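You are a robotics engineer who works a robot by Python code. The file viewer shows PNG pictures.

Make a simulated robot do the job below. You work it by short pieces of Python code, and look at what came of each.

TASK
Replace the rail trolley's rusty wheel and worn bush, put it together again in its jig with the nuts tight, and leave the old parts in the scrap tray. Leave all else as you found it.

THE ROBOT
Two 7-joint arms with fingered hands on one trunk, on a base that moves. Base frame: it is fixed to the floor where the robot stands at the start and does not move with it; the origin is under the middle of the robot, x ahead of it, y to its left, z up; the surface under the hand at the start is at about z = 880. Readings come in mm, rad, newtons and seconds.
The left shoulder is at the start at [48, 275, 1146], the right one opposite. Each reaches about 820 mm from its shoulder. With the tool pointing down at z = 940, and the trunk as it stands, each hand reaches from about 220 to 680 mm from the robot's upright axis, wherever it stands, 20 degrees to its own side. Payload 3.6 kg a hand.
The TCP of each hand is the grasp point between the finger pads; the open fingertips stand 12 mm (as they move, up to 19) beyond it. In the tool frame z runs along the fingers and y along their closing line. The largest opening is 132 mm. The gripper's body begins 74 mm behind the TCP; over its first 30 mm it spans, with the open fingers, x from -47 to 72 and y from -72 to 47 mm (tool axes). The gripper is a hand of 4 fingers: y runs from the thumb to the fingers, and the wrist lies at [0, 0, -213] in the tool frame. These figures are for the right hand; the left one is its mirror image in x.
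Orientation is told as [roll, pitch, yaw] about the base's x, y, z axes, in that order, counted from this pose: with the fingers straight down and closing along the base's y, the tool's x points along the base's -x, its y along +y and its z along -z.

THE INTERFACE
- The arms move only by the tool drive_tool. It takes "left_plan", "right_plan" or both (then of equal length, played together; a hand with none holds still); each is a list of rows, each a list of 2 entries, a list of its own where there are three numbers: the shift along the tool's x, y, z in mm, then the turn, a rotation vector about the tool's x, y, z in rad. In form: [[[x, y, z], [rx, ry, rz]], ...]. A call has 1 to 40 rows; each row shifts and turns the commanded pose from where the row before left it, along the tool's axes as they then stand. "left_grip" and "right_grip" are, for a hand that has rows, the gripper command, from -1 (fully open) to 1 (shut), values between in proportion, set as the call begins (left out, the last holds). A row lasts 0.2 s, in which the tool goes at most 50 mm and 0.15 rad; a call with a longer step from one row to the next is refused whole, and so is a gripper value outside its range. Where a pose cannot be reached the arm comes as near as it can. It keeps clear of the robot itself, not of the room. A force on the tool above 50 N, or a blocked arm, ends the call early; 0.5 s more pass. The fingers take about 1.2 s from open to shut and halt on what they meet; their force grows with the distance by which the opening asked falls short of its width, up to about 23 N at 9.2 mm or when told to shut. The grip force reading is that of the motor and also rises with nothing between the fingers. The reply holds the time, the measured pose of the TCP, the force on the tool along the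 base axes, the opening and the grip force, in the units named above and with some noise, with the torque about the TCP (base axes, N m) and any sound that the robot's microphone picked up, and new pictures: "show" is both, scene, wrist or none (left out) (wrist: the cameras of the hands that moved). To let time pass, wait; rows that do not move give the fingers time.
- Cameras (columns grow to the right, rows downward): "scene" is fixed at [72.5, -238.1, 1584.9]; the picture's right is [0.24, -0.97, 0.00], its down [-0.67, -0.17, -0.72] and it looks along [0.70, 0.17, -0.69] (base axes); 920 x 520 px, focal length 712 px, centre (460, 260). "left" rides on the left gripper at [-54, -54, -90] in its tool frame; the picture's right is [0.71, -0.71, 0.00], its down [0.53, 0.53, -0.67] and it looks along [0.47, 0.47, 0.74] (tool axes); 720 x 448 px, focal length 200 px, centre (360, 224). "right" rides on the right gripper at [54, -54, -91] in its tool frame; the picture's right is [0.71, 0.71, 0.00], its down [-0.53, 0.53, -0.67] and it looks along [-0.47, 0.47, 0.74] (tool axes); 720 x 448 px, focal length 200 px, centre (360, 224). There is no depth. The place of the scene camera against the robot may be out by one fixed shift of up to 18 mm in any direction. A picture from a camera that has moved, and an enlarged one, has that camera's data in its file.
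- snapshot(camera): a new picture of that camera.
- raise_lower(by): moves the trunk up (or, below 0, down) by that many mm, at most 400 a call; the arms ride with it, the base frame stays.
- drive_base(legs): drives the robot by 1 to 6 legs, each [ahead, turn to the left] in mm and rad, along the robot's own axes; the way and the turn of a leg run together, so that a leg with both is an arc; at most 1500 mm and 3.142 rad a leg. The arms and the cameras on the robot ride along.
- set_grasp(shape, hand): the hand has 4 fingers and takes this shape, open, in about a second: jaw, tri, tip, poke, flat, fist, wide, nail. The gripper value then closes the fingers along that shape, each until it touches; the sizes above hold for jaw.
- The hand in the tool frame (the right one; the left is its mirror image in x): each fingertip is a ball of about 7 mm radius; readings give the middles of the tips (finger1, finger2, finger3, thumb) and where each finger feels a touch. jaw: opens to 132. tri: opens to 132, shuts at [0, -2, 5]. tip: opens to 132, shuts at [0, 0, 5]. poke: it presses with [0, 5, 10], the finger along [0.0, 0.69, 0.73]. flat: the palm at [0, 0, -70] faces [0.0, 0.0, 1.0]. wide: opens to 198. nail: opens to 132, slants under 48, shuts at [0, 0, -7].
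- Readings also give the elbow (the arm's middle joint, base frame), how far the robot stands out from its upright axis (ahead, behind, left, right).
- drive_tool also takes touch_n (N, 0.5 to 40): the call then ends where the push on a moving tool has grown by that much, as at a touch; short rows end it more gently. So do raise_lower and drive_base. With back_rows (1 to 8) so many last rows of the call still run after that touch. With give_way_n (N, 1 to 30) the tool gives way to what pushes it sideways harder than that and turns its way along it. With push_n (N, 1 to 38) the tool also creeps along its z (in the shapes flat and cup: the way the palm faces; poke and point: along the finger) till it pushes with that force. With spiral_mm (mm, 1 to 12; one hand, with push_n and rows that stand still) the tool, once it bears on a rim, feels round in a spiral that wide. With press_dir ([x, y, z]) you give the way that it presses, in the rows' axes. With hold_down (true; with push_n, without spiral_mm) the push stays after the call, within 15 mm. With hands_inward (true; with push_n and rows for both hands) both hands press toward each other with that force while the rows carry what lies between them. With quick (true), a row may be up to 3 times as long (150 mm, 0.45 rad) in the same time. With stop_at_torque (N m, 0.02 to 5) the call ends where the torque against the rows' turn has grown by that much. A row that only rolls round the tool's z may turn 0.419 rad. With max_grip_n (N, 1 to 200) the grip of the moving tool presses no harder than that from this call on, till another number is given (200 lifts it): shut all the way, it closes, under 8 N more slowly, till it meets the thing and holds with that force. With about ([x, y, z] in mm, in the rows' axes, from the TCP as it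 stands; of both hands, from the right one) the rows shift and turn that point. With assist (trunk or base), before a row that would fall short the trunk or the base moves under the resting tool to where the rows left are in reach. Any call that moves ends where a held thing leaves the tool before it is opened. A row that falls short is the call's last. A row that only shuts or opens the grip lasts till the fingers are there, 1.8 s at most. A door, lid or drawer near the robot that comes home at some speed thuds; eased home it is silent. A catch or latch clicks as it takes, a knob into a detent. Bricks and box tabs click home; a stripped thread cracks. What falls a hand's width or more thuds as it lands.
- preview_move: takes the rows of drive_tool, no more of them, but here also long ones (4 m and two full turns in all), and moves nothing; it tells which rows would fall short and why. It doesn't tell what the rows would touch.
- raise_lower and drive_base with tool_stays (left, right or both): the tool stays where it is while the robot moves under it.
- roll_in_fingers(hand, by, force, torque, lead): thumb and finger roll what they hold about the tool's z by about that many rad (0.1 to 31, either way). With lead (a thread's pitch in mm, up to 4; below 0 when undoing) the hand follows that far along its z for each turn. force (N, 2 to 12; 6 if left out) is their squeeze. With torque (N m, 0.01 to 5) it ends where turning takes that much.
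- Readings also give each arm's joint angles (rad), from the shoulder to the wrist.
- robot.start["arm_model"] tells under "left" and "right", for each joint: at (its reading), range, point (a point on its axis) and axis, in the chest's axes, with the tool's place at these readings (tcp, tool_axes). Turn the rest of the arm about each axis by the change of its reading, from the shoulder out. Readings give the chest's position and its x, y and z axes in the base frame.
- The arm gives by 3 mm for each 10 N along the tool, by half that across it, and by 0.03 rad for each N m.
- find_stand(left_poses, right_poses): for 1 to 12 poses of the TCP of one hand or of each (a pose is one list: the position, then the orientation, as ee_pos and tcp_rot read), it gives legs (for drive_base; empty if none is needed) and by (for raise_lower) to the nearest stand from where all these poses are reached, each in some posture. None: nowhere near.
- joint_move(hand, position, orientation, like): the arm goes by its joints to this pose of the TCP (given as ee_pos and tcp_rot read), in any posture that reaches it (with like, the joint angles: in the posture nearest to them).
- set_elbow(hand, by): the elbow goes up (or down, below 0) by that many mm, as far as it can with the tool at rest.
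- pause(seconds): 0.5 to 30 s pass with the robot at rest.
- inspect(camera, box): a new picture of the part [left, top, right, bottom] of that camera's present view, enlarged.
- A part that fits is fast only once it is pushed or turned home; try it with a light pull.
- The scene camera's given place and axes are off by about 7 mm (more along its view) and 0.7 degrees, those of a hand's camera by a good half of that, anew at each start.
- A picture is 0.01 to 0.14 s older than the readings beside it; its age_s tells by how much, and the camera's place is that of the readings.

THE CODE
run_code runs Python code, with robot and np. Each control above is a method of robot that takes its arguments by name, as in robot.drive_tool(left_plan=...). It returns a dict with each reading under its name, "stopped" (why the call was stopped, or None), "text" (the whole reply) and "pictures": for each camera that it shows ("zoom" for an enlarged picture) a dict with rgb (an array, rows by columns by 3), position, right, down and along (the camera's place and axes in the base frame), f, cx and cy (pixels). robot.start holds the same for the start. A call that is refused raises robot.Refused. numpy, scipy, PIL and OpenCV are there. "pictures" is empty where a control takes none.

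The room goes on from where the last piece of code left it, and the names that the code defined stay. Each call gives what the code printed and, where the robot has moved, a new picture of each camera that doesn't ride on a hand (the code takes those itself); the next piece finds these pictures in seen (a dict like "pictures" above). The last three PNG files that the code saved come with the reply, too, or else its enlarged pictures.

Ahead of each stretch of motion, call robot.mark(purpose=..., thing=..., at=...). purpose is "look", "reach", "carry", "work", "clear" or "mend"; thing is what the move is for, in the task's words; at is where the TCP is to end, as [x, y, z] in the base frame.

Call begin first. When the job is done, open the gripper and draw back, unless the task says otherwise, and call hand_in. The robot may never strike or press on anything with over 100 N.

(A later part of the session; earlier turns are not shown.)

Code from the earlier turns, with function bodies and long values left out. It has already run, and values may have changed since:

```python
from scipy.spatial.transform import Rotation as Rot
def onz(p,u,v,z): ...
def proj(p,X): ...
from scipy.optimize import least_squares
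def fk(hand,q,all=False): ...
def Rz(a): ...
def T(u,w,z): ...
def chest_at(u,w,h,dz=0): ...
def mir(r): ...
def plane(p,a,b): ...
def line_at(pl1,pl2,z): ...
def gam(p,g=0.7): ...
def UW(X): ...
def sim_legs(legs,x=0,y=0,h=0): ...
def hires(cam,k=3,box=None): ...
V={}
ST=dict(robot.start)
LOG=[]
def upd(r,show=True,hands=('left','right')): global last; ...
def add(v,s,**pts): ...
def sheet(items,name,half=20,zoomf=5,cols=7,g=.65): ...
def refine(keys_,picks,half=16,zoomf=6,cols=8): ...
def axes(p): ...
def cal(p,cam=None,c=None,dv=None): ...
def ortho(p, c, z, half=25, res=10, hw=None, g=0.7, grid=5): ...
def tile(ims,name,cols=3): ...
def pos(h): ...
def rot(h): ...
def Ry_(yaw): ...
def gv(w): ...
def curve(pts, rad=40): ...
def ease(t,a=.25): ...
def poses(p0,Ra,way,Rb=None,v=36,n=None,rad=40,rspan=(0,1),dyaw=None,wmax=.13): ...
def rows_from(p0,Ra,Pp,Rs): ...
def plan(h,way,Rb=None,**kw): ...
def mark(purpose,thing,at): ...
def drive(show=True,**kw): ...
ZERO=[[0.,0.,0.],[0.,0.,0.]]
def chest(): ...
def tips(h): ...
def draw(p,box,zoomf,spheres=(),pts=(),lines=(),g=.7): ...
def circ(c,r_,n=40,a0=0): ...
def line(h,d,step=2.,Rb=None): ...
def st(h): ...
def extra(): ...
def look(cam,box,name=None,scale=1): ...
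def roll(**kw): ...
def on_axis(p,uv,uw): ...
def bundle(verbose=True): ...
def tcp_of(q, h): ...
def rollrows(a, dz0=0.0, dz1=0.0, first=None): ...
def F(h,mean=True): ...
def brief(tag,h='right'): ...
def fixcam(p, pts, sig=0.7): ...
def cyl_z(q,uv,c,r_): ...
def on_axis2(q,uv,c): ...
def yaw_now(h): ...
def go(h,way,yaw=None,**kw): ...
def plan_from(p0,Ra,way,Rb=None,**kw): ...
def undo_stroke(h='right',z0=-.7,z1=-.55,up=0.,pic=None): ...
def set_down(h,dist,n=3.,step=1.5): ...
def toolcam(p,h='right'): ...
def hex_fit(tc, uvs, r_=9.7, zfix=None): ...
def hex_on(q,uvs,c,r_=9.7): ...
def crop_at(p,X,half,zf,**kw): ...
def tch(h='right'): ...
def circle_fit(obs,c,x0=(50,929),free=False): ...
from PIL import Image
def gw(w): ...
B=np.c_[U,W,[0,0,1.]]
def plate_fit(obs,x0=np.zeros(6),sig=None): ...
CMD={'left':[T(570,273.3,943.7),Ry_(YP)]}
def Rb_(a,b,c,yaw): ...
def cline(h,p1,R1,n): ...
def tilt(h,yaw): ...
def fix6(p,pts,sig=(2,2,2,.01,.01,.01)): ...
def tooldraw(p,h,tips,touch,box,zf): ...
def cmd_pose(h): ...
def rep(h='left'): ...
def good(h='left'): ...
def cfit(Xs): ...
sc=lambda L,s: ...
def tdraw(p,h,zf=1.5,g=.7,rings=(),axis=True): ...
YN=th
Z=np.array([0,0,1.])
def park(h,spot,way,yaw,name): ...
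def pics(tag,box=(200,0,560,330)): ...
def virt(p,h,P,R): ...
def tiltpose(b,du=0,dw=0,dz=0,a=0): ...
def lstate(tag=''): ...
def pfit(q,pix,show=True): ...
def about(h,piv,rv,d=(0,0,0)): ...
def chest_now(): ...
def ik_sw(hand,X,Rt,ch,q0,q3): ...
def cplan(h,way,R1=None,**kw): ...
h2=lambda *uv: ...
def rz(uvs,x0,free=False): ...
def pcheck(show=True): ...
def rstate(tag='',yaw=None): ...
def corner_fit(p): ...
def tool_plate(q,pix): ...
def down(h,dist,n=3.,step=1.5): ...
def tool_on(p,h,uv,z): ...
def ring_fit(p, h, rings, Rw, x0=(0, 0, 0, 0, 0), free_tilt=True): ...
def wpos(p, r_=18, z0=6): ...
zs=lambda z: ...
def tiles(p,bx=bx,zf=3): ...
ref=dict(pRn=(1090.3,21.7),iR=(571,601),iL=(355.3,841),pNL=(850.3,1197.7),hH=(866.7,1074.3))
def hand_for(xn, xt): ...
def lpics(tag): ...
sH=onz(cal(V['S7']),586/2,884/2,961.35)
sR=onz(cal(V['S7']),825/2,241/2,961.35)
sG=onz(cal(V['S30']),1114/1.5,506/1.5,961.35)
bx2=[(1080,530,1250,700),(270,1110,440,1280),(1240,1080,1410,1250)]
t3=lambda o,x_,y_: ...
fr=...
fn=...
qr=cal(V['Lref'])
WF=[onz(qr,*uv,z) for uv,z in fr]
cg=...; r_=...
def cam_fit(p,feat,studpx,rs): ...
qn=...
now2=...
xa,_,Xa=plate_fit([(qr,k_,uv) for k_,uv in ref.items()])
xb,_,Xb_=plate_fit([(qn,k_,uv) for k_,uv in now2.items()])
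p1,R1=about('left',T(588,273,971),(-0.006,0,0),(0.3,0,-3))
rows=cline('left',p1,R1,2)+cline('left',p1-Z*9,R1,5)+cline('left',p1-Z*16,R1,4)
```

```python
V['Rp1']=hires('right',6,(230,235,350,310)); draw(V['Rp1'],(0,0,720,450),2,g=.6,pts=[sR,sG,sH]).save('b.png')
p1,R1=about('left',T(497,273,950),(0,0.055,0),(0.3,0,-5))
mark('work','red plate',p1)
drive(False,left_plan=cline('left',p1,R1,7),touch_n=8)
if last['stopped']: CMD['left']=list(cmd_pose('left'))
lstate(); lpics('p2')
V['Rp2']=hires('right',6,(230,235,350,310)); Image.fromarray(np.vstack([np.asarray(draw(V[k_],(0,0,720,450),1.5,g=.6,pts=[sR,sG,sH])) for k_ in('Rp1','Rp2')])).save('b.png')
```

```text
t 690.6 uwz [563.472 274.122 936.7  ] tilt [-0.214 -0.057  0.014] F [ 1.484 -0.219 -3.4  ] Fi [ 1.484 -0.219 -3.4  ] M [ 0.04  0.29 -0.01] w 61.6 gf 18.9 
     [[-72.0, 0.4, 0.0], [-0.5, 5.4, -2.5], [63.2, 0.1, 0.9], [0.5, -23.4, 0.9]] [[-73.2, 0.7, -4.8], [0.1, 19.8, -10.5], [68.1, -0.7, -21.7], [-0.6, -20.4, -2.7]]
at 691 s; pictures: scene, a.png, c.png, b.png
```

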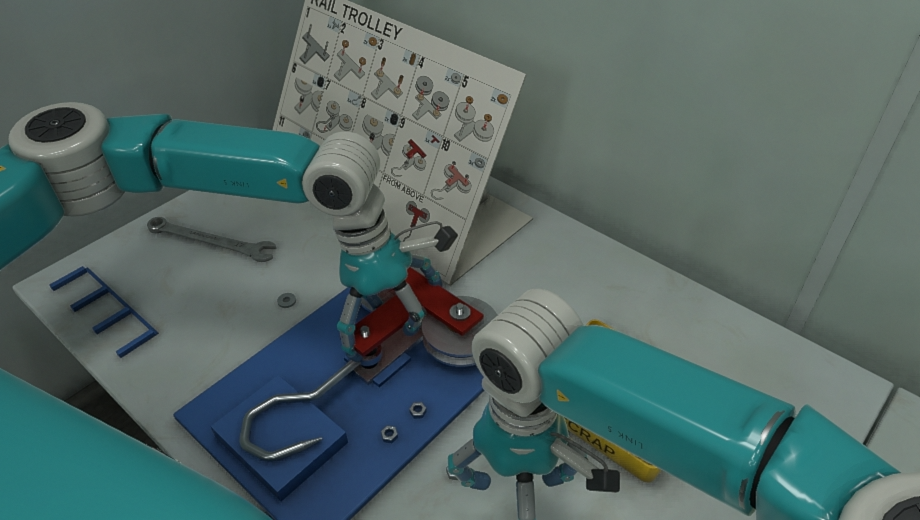

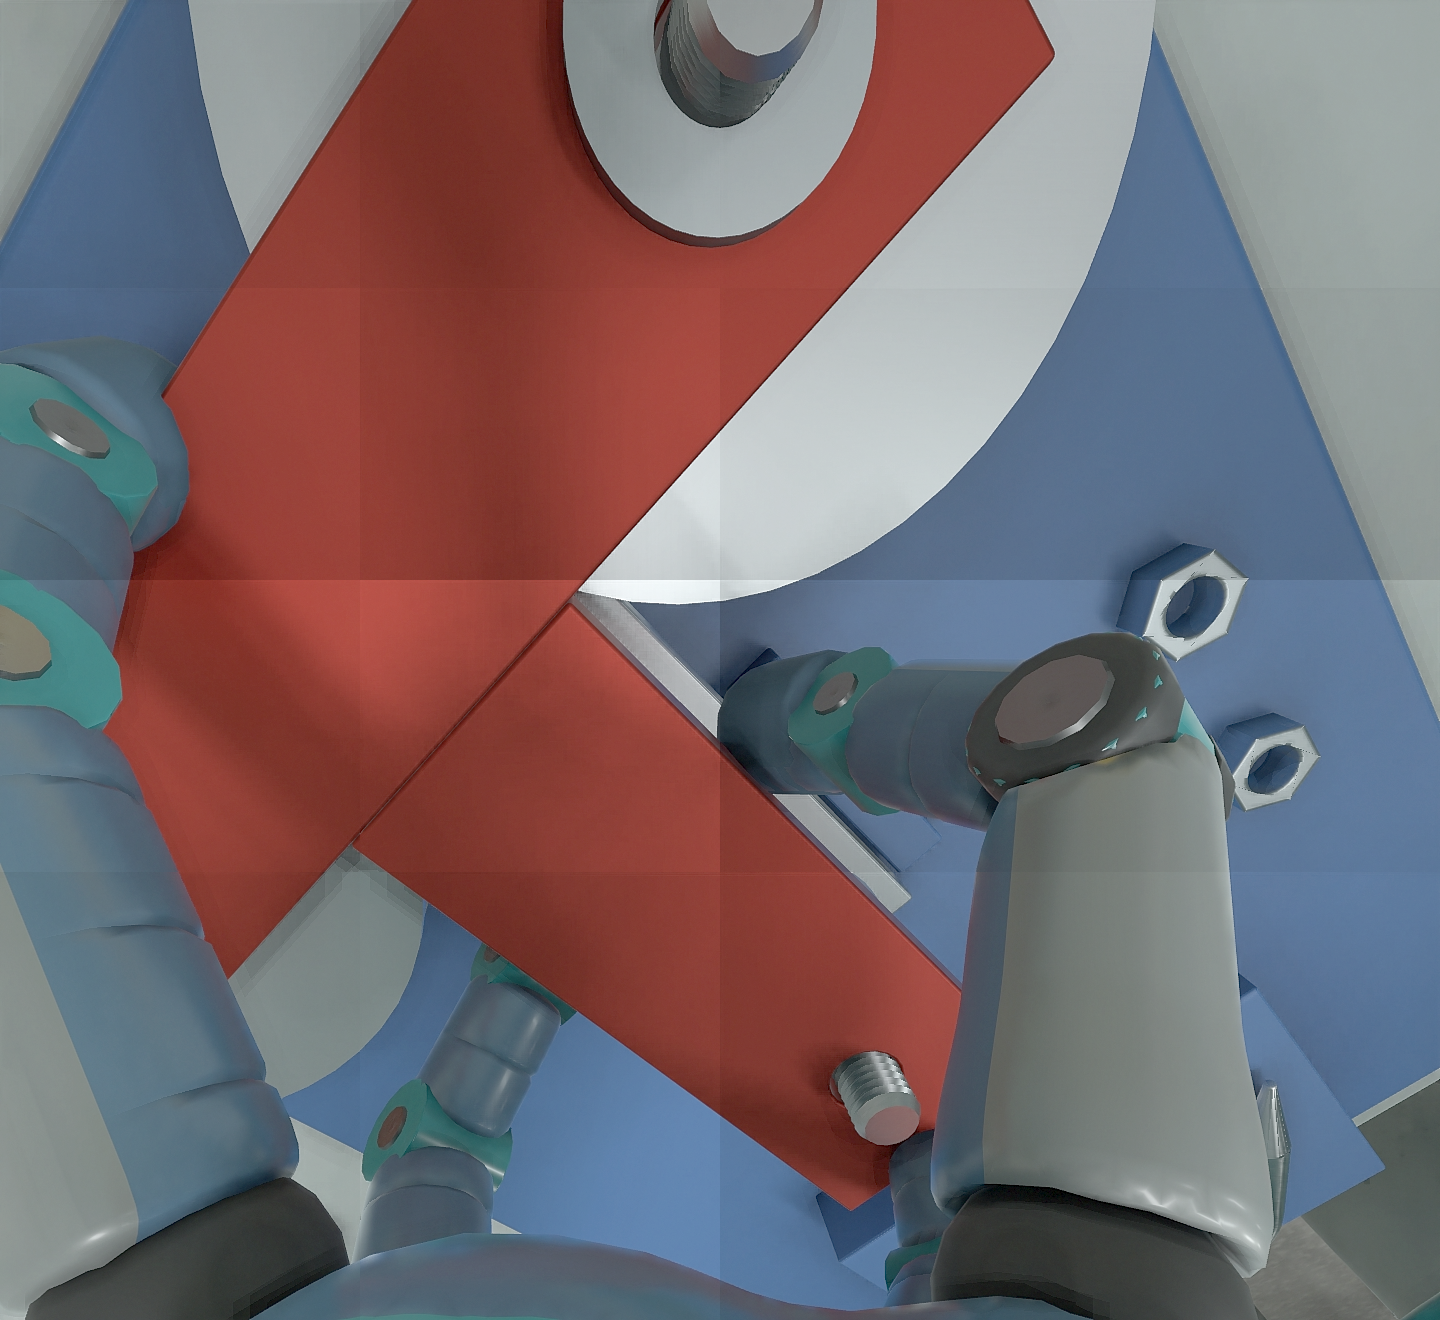

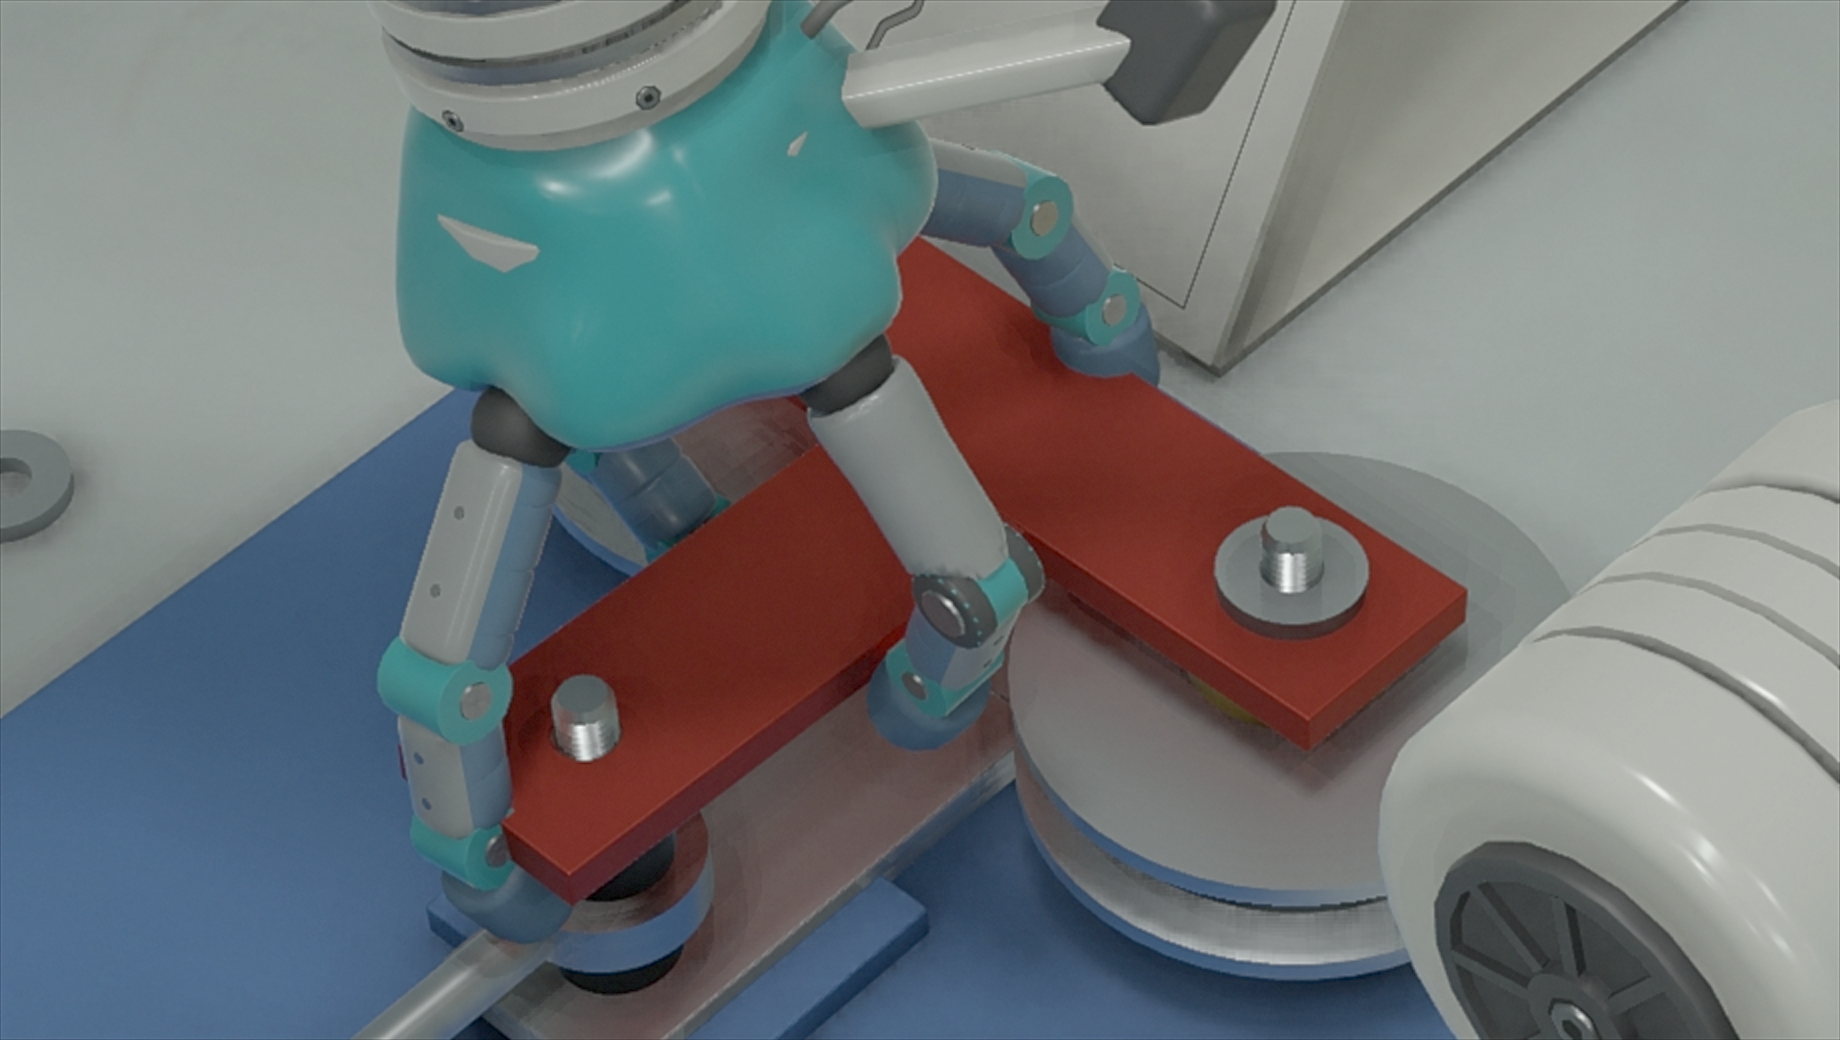

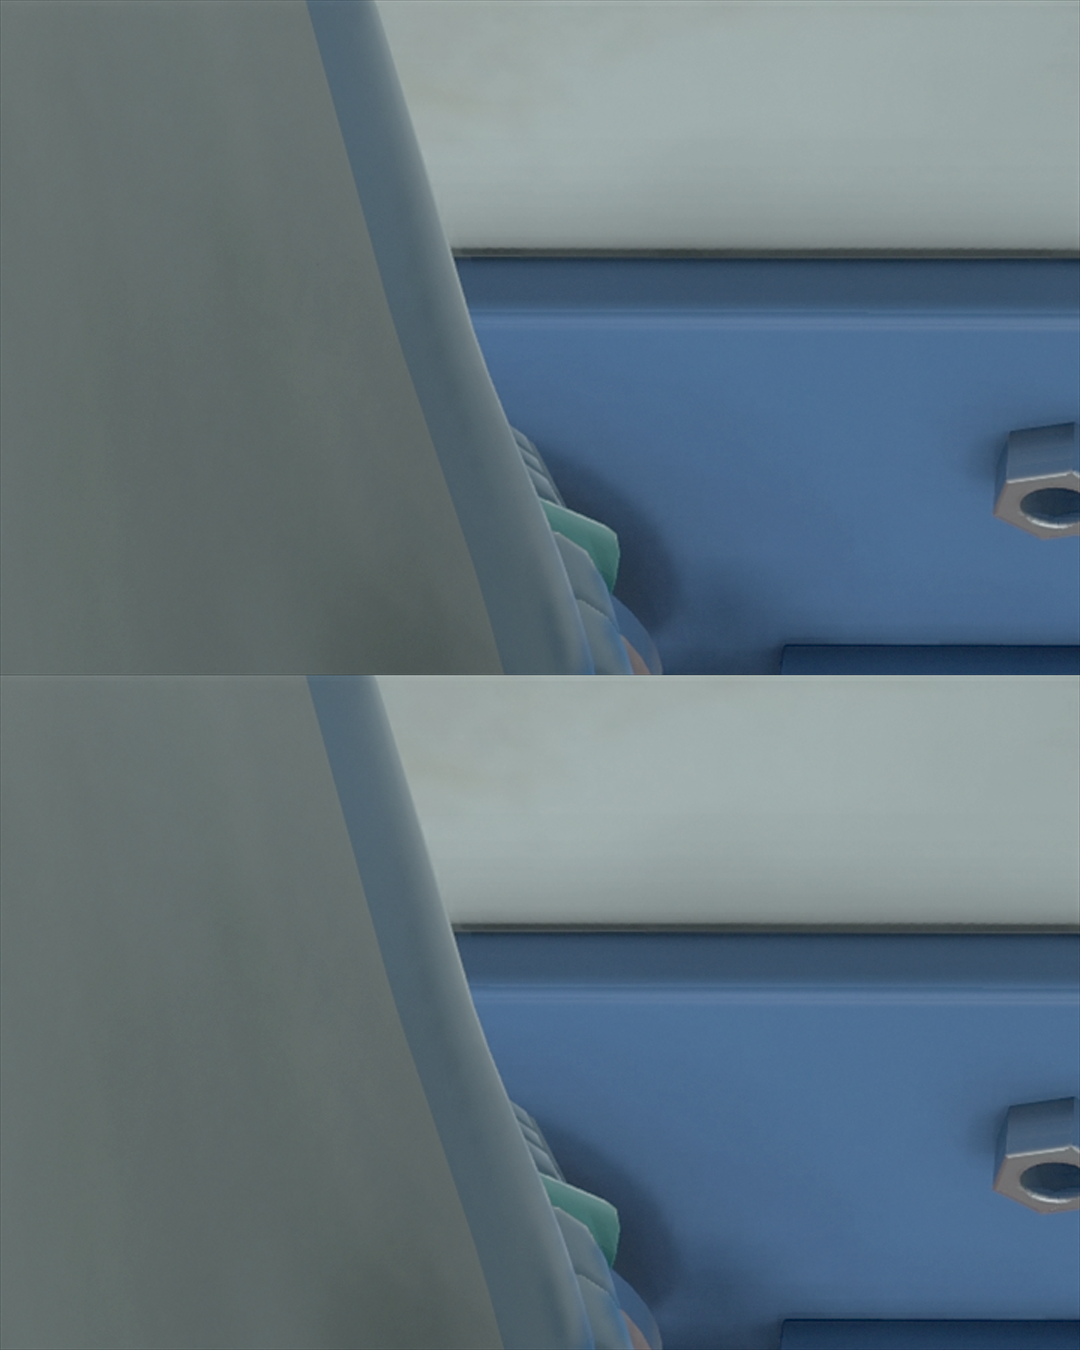

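```python
p1,R1=about('left',T(565,273.5,946),(0.215,0,0),(-0.5,0,0.5))
print(UW(p1))
mark('clear','red plate',p1+Z*45)
drive(False,left_plan=[ZERO]+cline('left',p1,R1,4),left_grip=gw(70)); lstate()
lpics('p3')
```

```text
[564.72  274.815 937.003]
 t 696.9 uwz [560.9  273.41 937.  ] tilt [-0.004 -0.053  0.011] F [-2.259 -3.387  2.6  ] Fi [-2.259 -3.387  2.6  ] M [-0.08  0.3   0.1 ] w 92.5 gf 0.2 
     [[-75.0, 0.1, 0.1], [0.1, 40.7, 5.0], [61.2, 0.0, 2.0], [-0.7, -41.2, 4.8]] [[-74.7, -0.1, -4.9], None, [66.6, -0.7, -24.1], None]
at 700 s; pictures: scene, a.png, c.png
```

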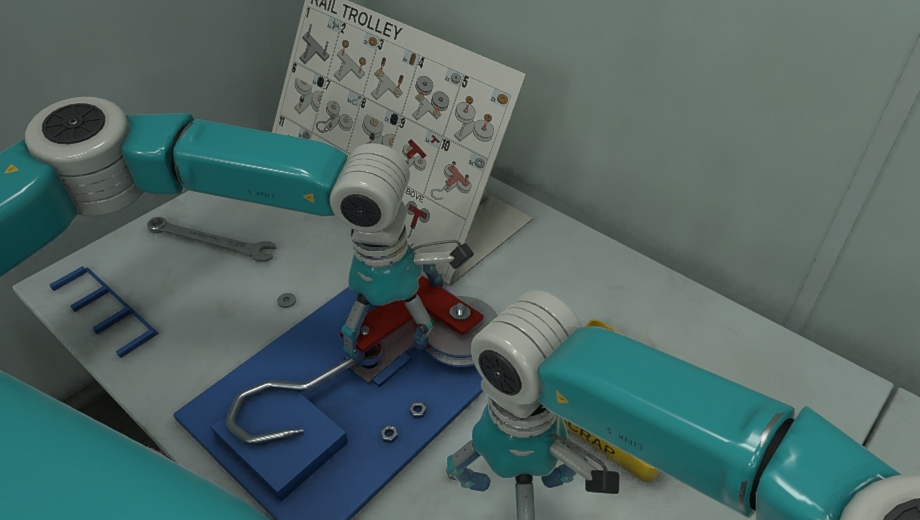

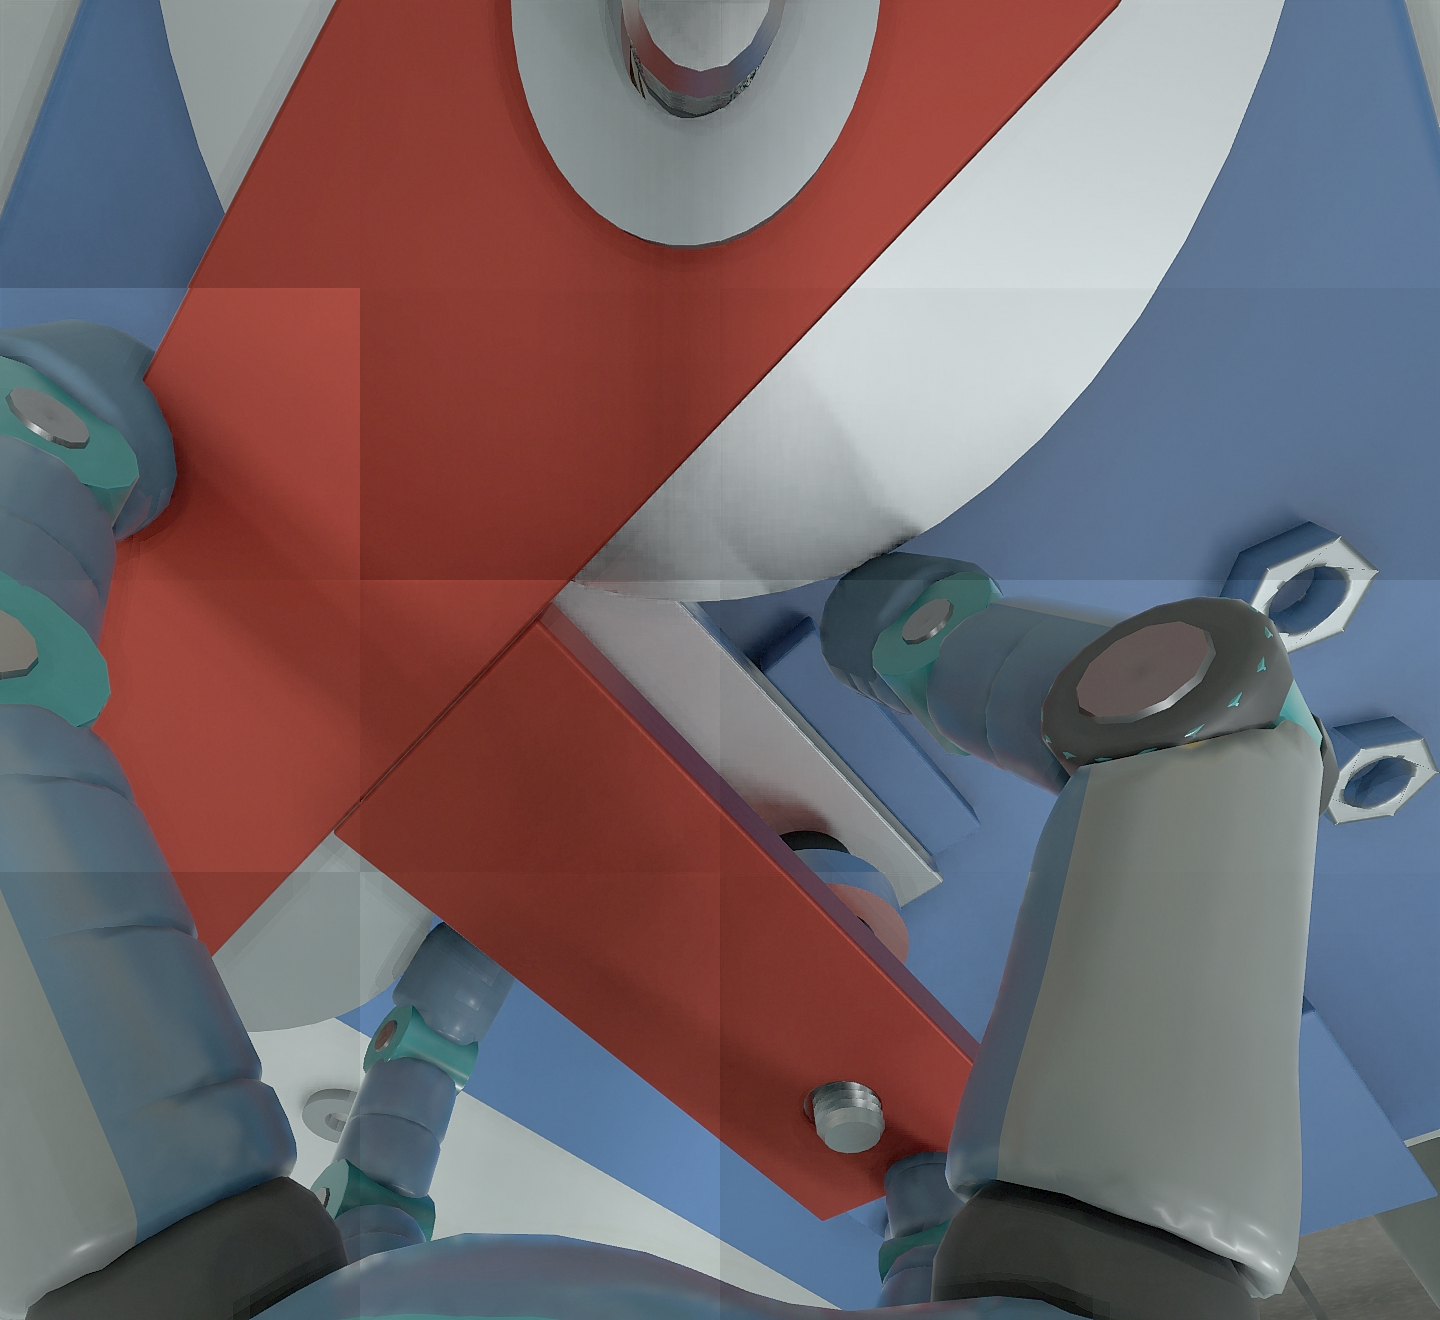

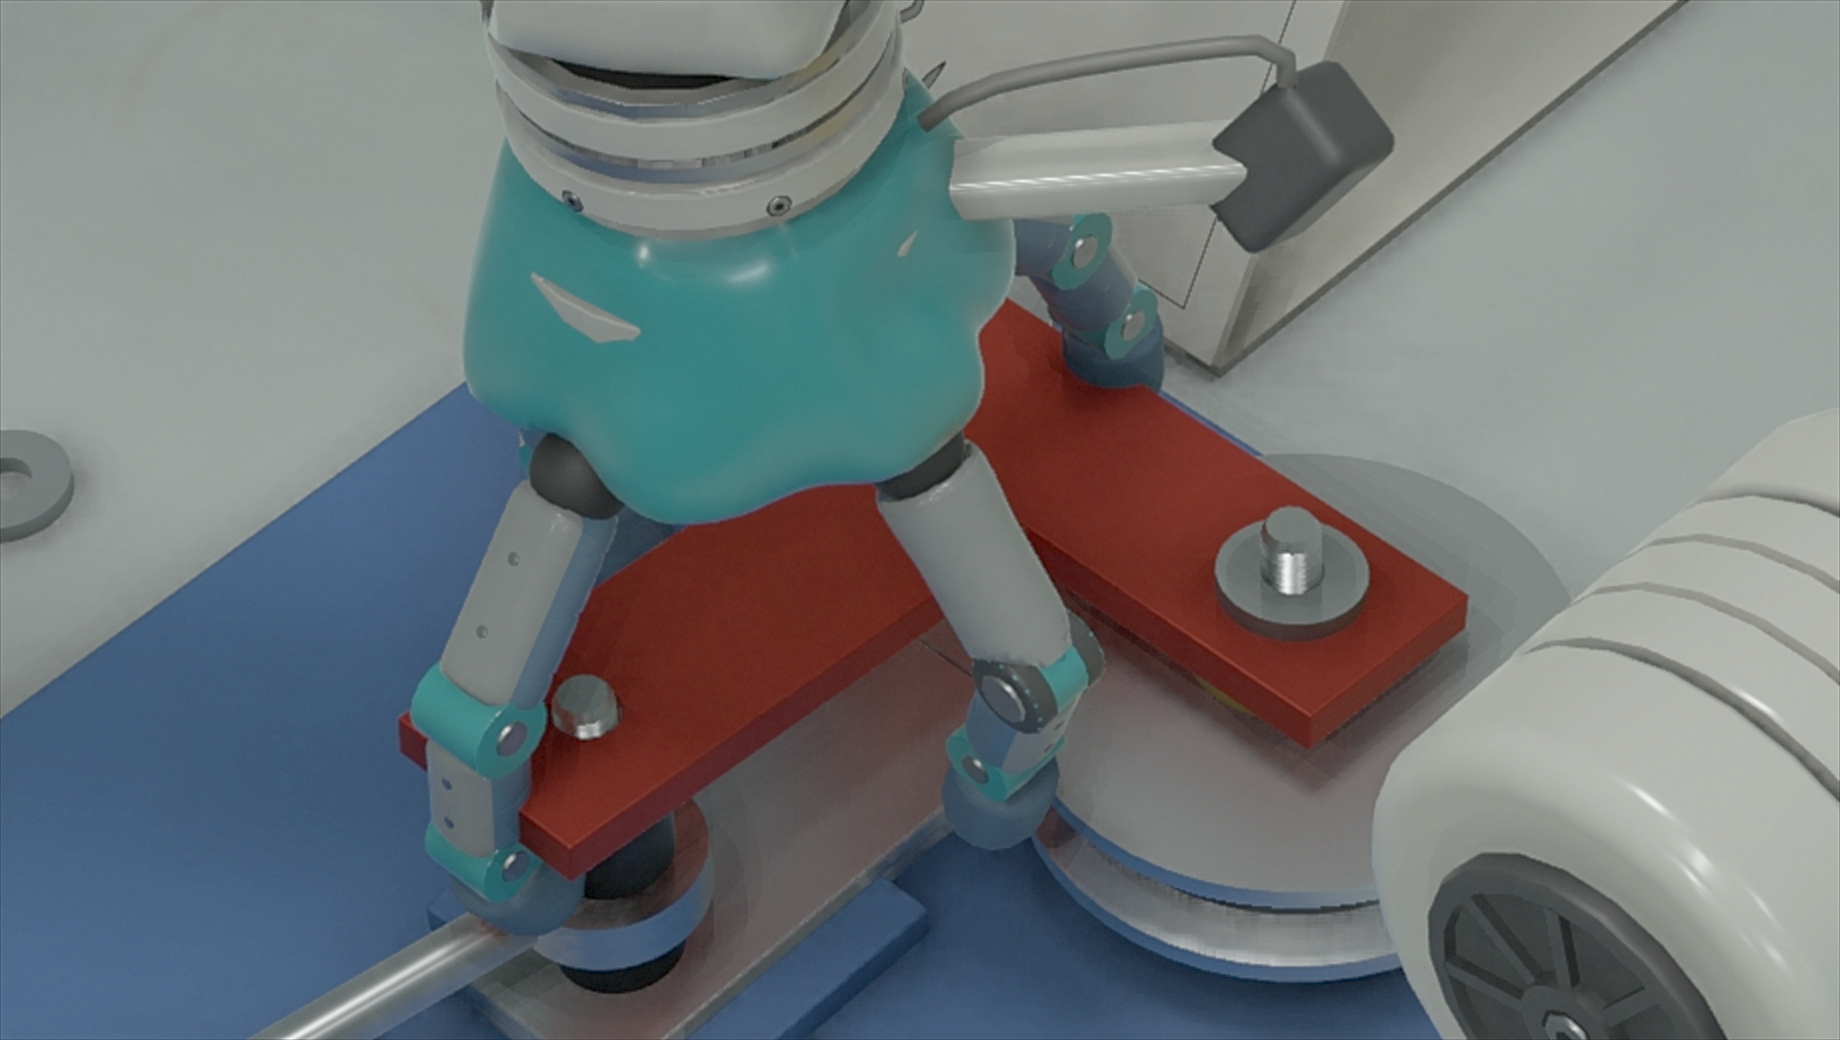

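```python
P=CMD['left'][0].copy()
drive(False,left_plan=[ZERO]*3+cplan('left',[P+T(-2,0,12),P+T(-2,0,52)],Ry_(YN),n=5,rad=5),left_grip=gw(170)); lstate()
V['Sq0']=look('scene',[200,235,520,500]); draw(V['Sq0'],(0,0,920,520),2,g=.6).save('c.png')
V['Lq0']=hires('left',3,(180,0,560,330)); draw(V['Lq0'],(0,0,1140,990),1.2,g=.6).save('a.png')
```

```text
t 706.5 uwz [560.577 275.055 987.7  ] tilt [ 0.001  0.004 -0.001] F [0.168 0.319 0.3  ] Fi [0.168 0.319 0.3  ] M [ 0.03 -0.01  0.02] w 171.5 gf 0.0 
     [[-92.1, -0.5, -7.6], [-0.2, 91.9, -6.8], [91.9, 0.4, -6.8], [0.2, -92.0, -8.0]] None
at 707 s; pictures: scene, c.png, a.png
```

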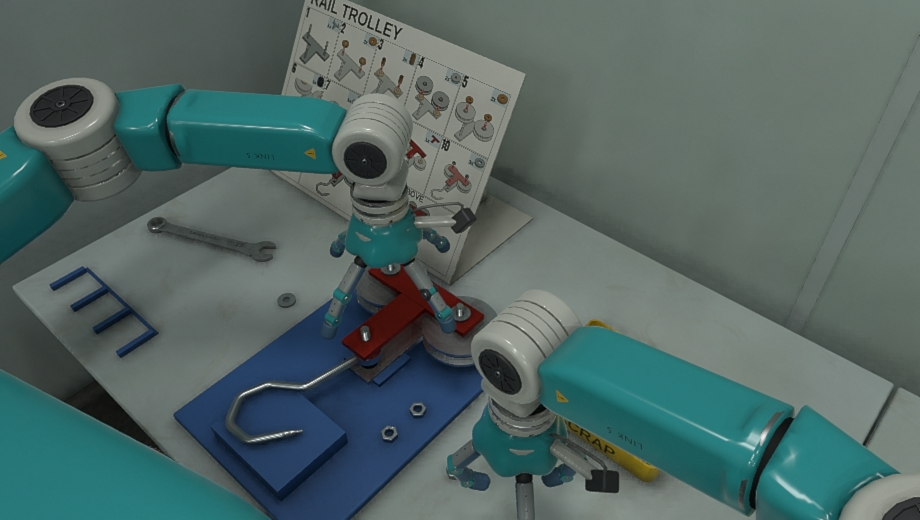

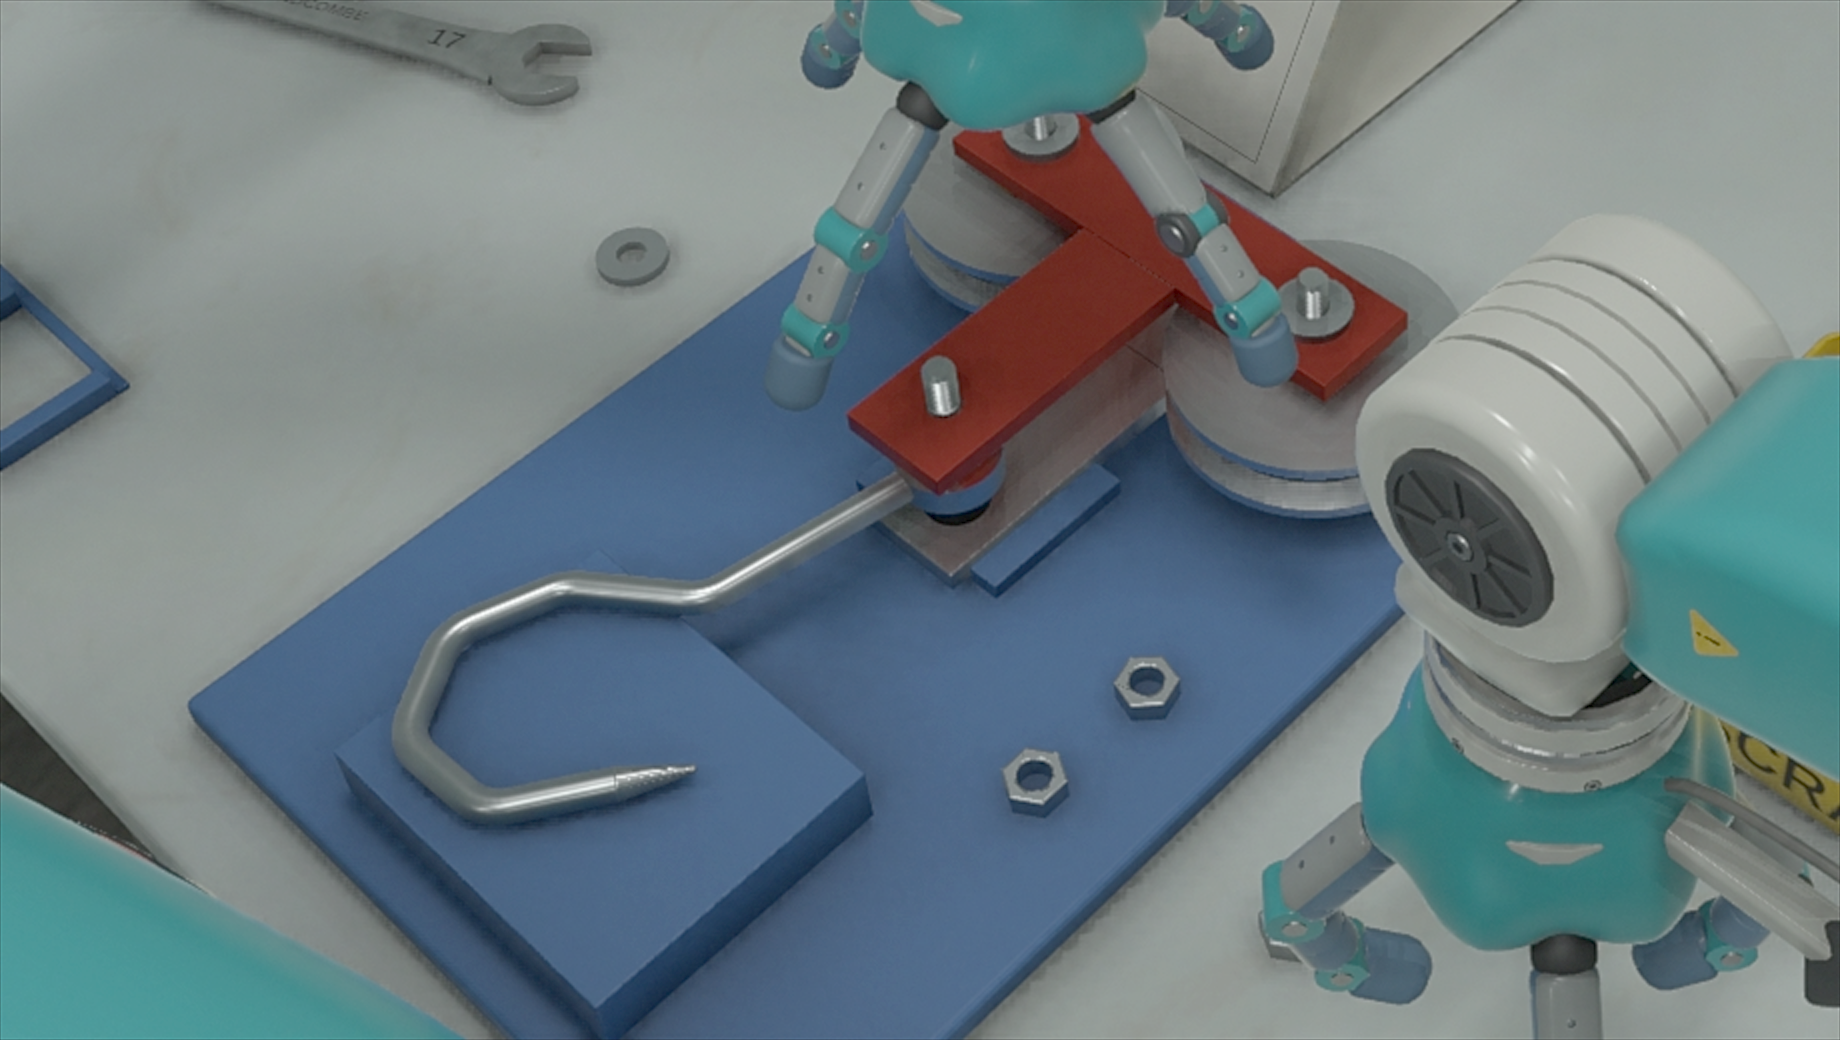

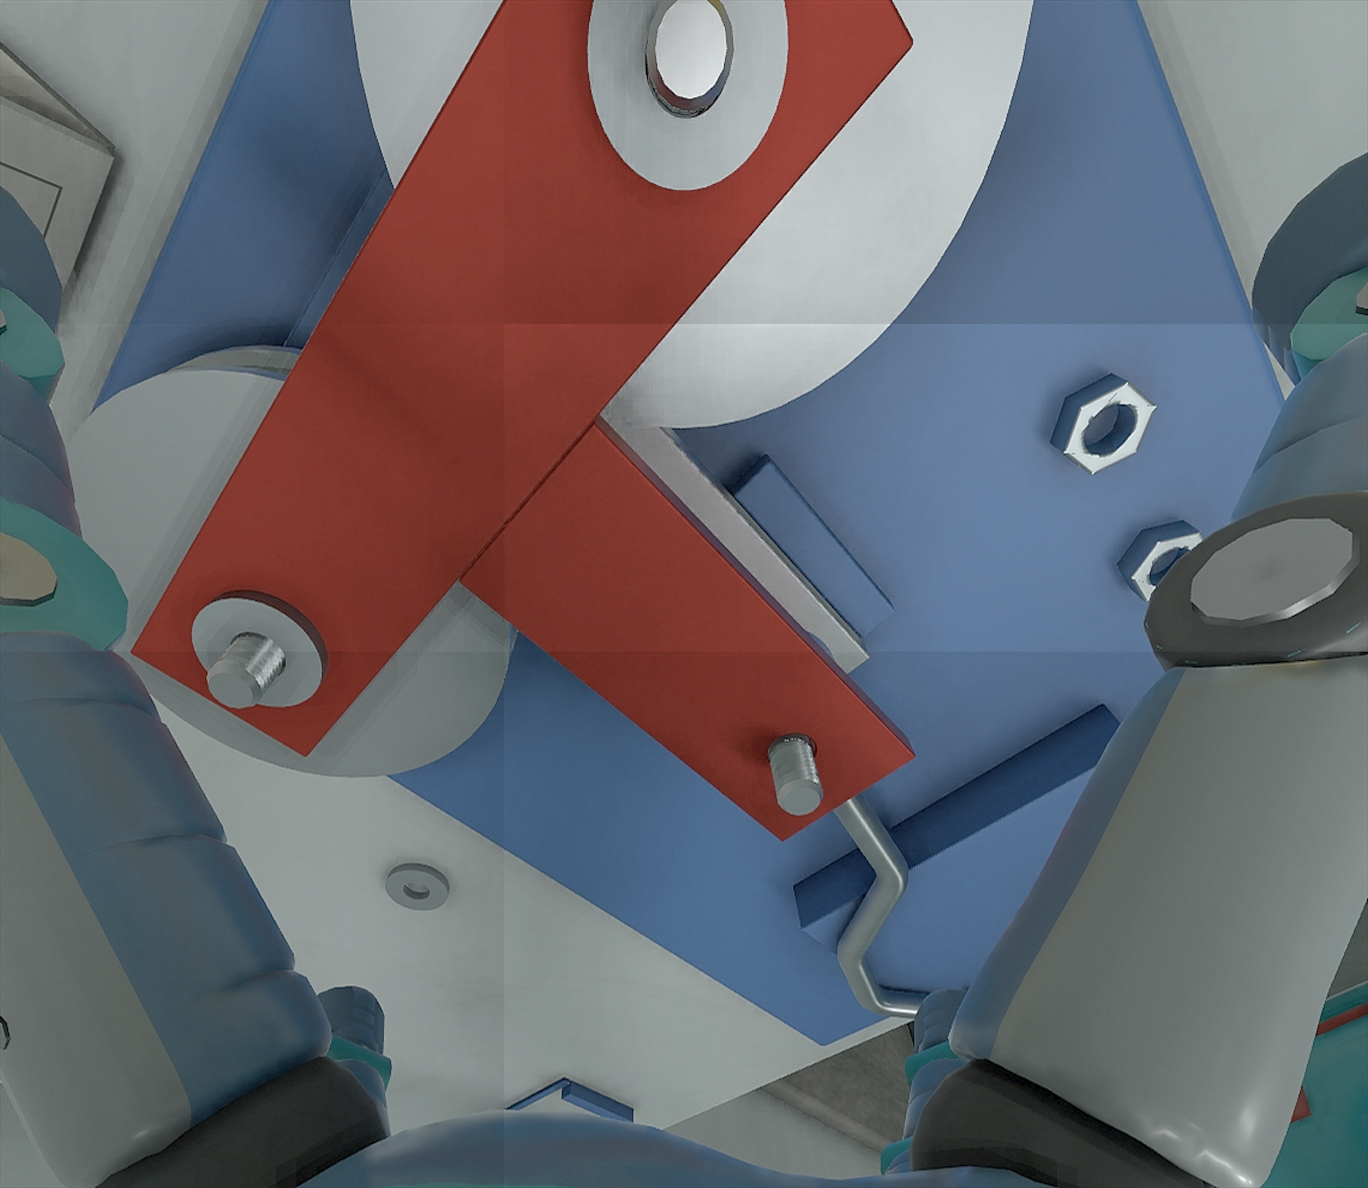

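```python
k=1/1.2; q=cal(V['Lq0'])
qq=fix6(V['Lq0'],[(sG,(691*k,47*k)),(sR,(229*k,690*k)),(sH,(799*k,799*k)),(WF[5],(417*k,889*k))]); print(qq['res'])
x,res,X=plate_fit([(qq,k_,(u_*k,v_*k)) for k_,(u_,v_) in dict(pRn=(913,43),iR=(596,422),iL=(459,581),pLn=(306,757),pLf=(131,652),pNL=(784,841),pNR=(915,755)).items()]); print(np.round(x[:3],2),np.round(x[3:]*1000),np.abs(res).max())
print('washer',UW(onz(q,417*k,889*k,884.7)),UW(onz(cal(V['Sq0']),632/2,253/2,884.7)))
print('jig edge',[np.round(UW(onz(q,u_*k,v_*k,891.3)),1) for u_,v_ in [(390,777),(600,907),(820,1043)]],[np.round(UW(onz(cal(V['Sq0']),u_/2,v_/2,891.3)),1) for u_,v_ in [(812,247),(500,473)]])
ortho(V['Sq0'],(420,285),918,half=110,res=5,hw=90,grid=10,g=.6).save('a.png')
for L in LOG:
    if 'right_moment' in L and abs(L['right_moment'][2])>.09: print(L['time_s'],np.round(UW(np.array(L['right_ee_pos']))),L['right_shape'],'Mz',L['right_moment'][2],'gf',L['right_finger_force'],'yaw',L['right_tcp_rot'][2],(L['stopped'] or '')[:150])
```

```text
[ 0.05  0.07 -0.15 -0.01  0.05 -0.07  0.06 -0.  ]
[ 0.02  0.17 -0.66] [ 6.  3. -1.] 0.35
washer [523.432 444.873 884.7  ] [521.578 447.265 884.7  ]
jig edge [array([564.6, 394.7, 891.3]), array([468.7, 394.6, 891.3]), array([320.7, 394.3, 891.3])] [array([561.1, 396.9, 891.3]), array([430.2, 396.5, 891.3])]
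341.6 [615. 333. 964.] tri Mz -0.1 gf 14.3 yaw 0.36 stopped in row 4 (right hand): the torque grew by the amount asked; the commanded pose is now the measured one
at 707 s; pictures: a.png
```

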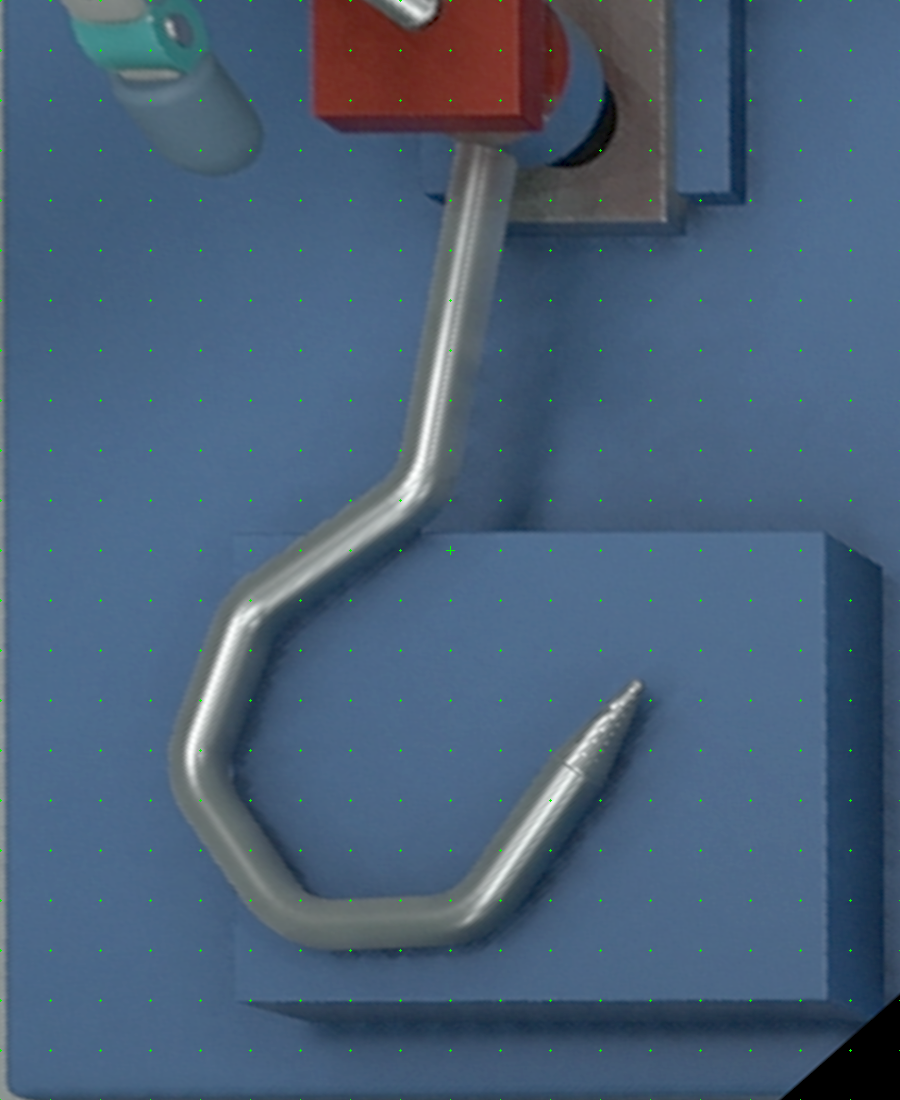

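```python
RN=Ry_(YN)
WH=T(522.8,446,0)
mark('reach','steel washer',WH+T(0,2.5,882))
upd(robot.set_grasp(shape='nail',hand='left'),False)
drive(False,left_plan=cplan('left',[T(530,430,985),WH+T(0,2.5,950),WH+T(0,2.5,900)],n=11,rad=30),left_grip=gv(31),max_grip_n=5); lstate()
V['Lq1']=hires('left',6,(300,140,420,260)); tdraw(V['Lq1'],'left',1.4,rings=[(15.3,12.5)]).save('a.png')
V['Sq1']=look('scene',[220,240,360,350]); draw(V['Sq1'],(0,0,920,520),1.6,g=.6).save('b.png'); print(UW(np.array(ST['left_elbow'])))
```

```text
t 710.6 uwz [522.527 449.862 899.   ] tilt [ 0.001  0.003 -0.001] F [ 0.04   0.136 -0.9  ] Fi [ 0.04   0.136 -0.9  ] M [ 0.01  0.03 -0.01] w 32.5 gf 0.0 
     [[-95.2, 0.1, -8.5], [-0.2, 21.0, -6.3], [95.4, 0.2, -8.0], [-0.2, -21.7, -7.4]] None
[ 320.3    654.272 1150.1  ]
at 711 s; pictures: scene, a.png, b.png
```

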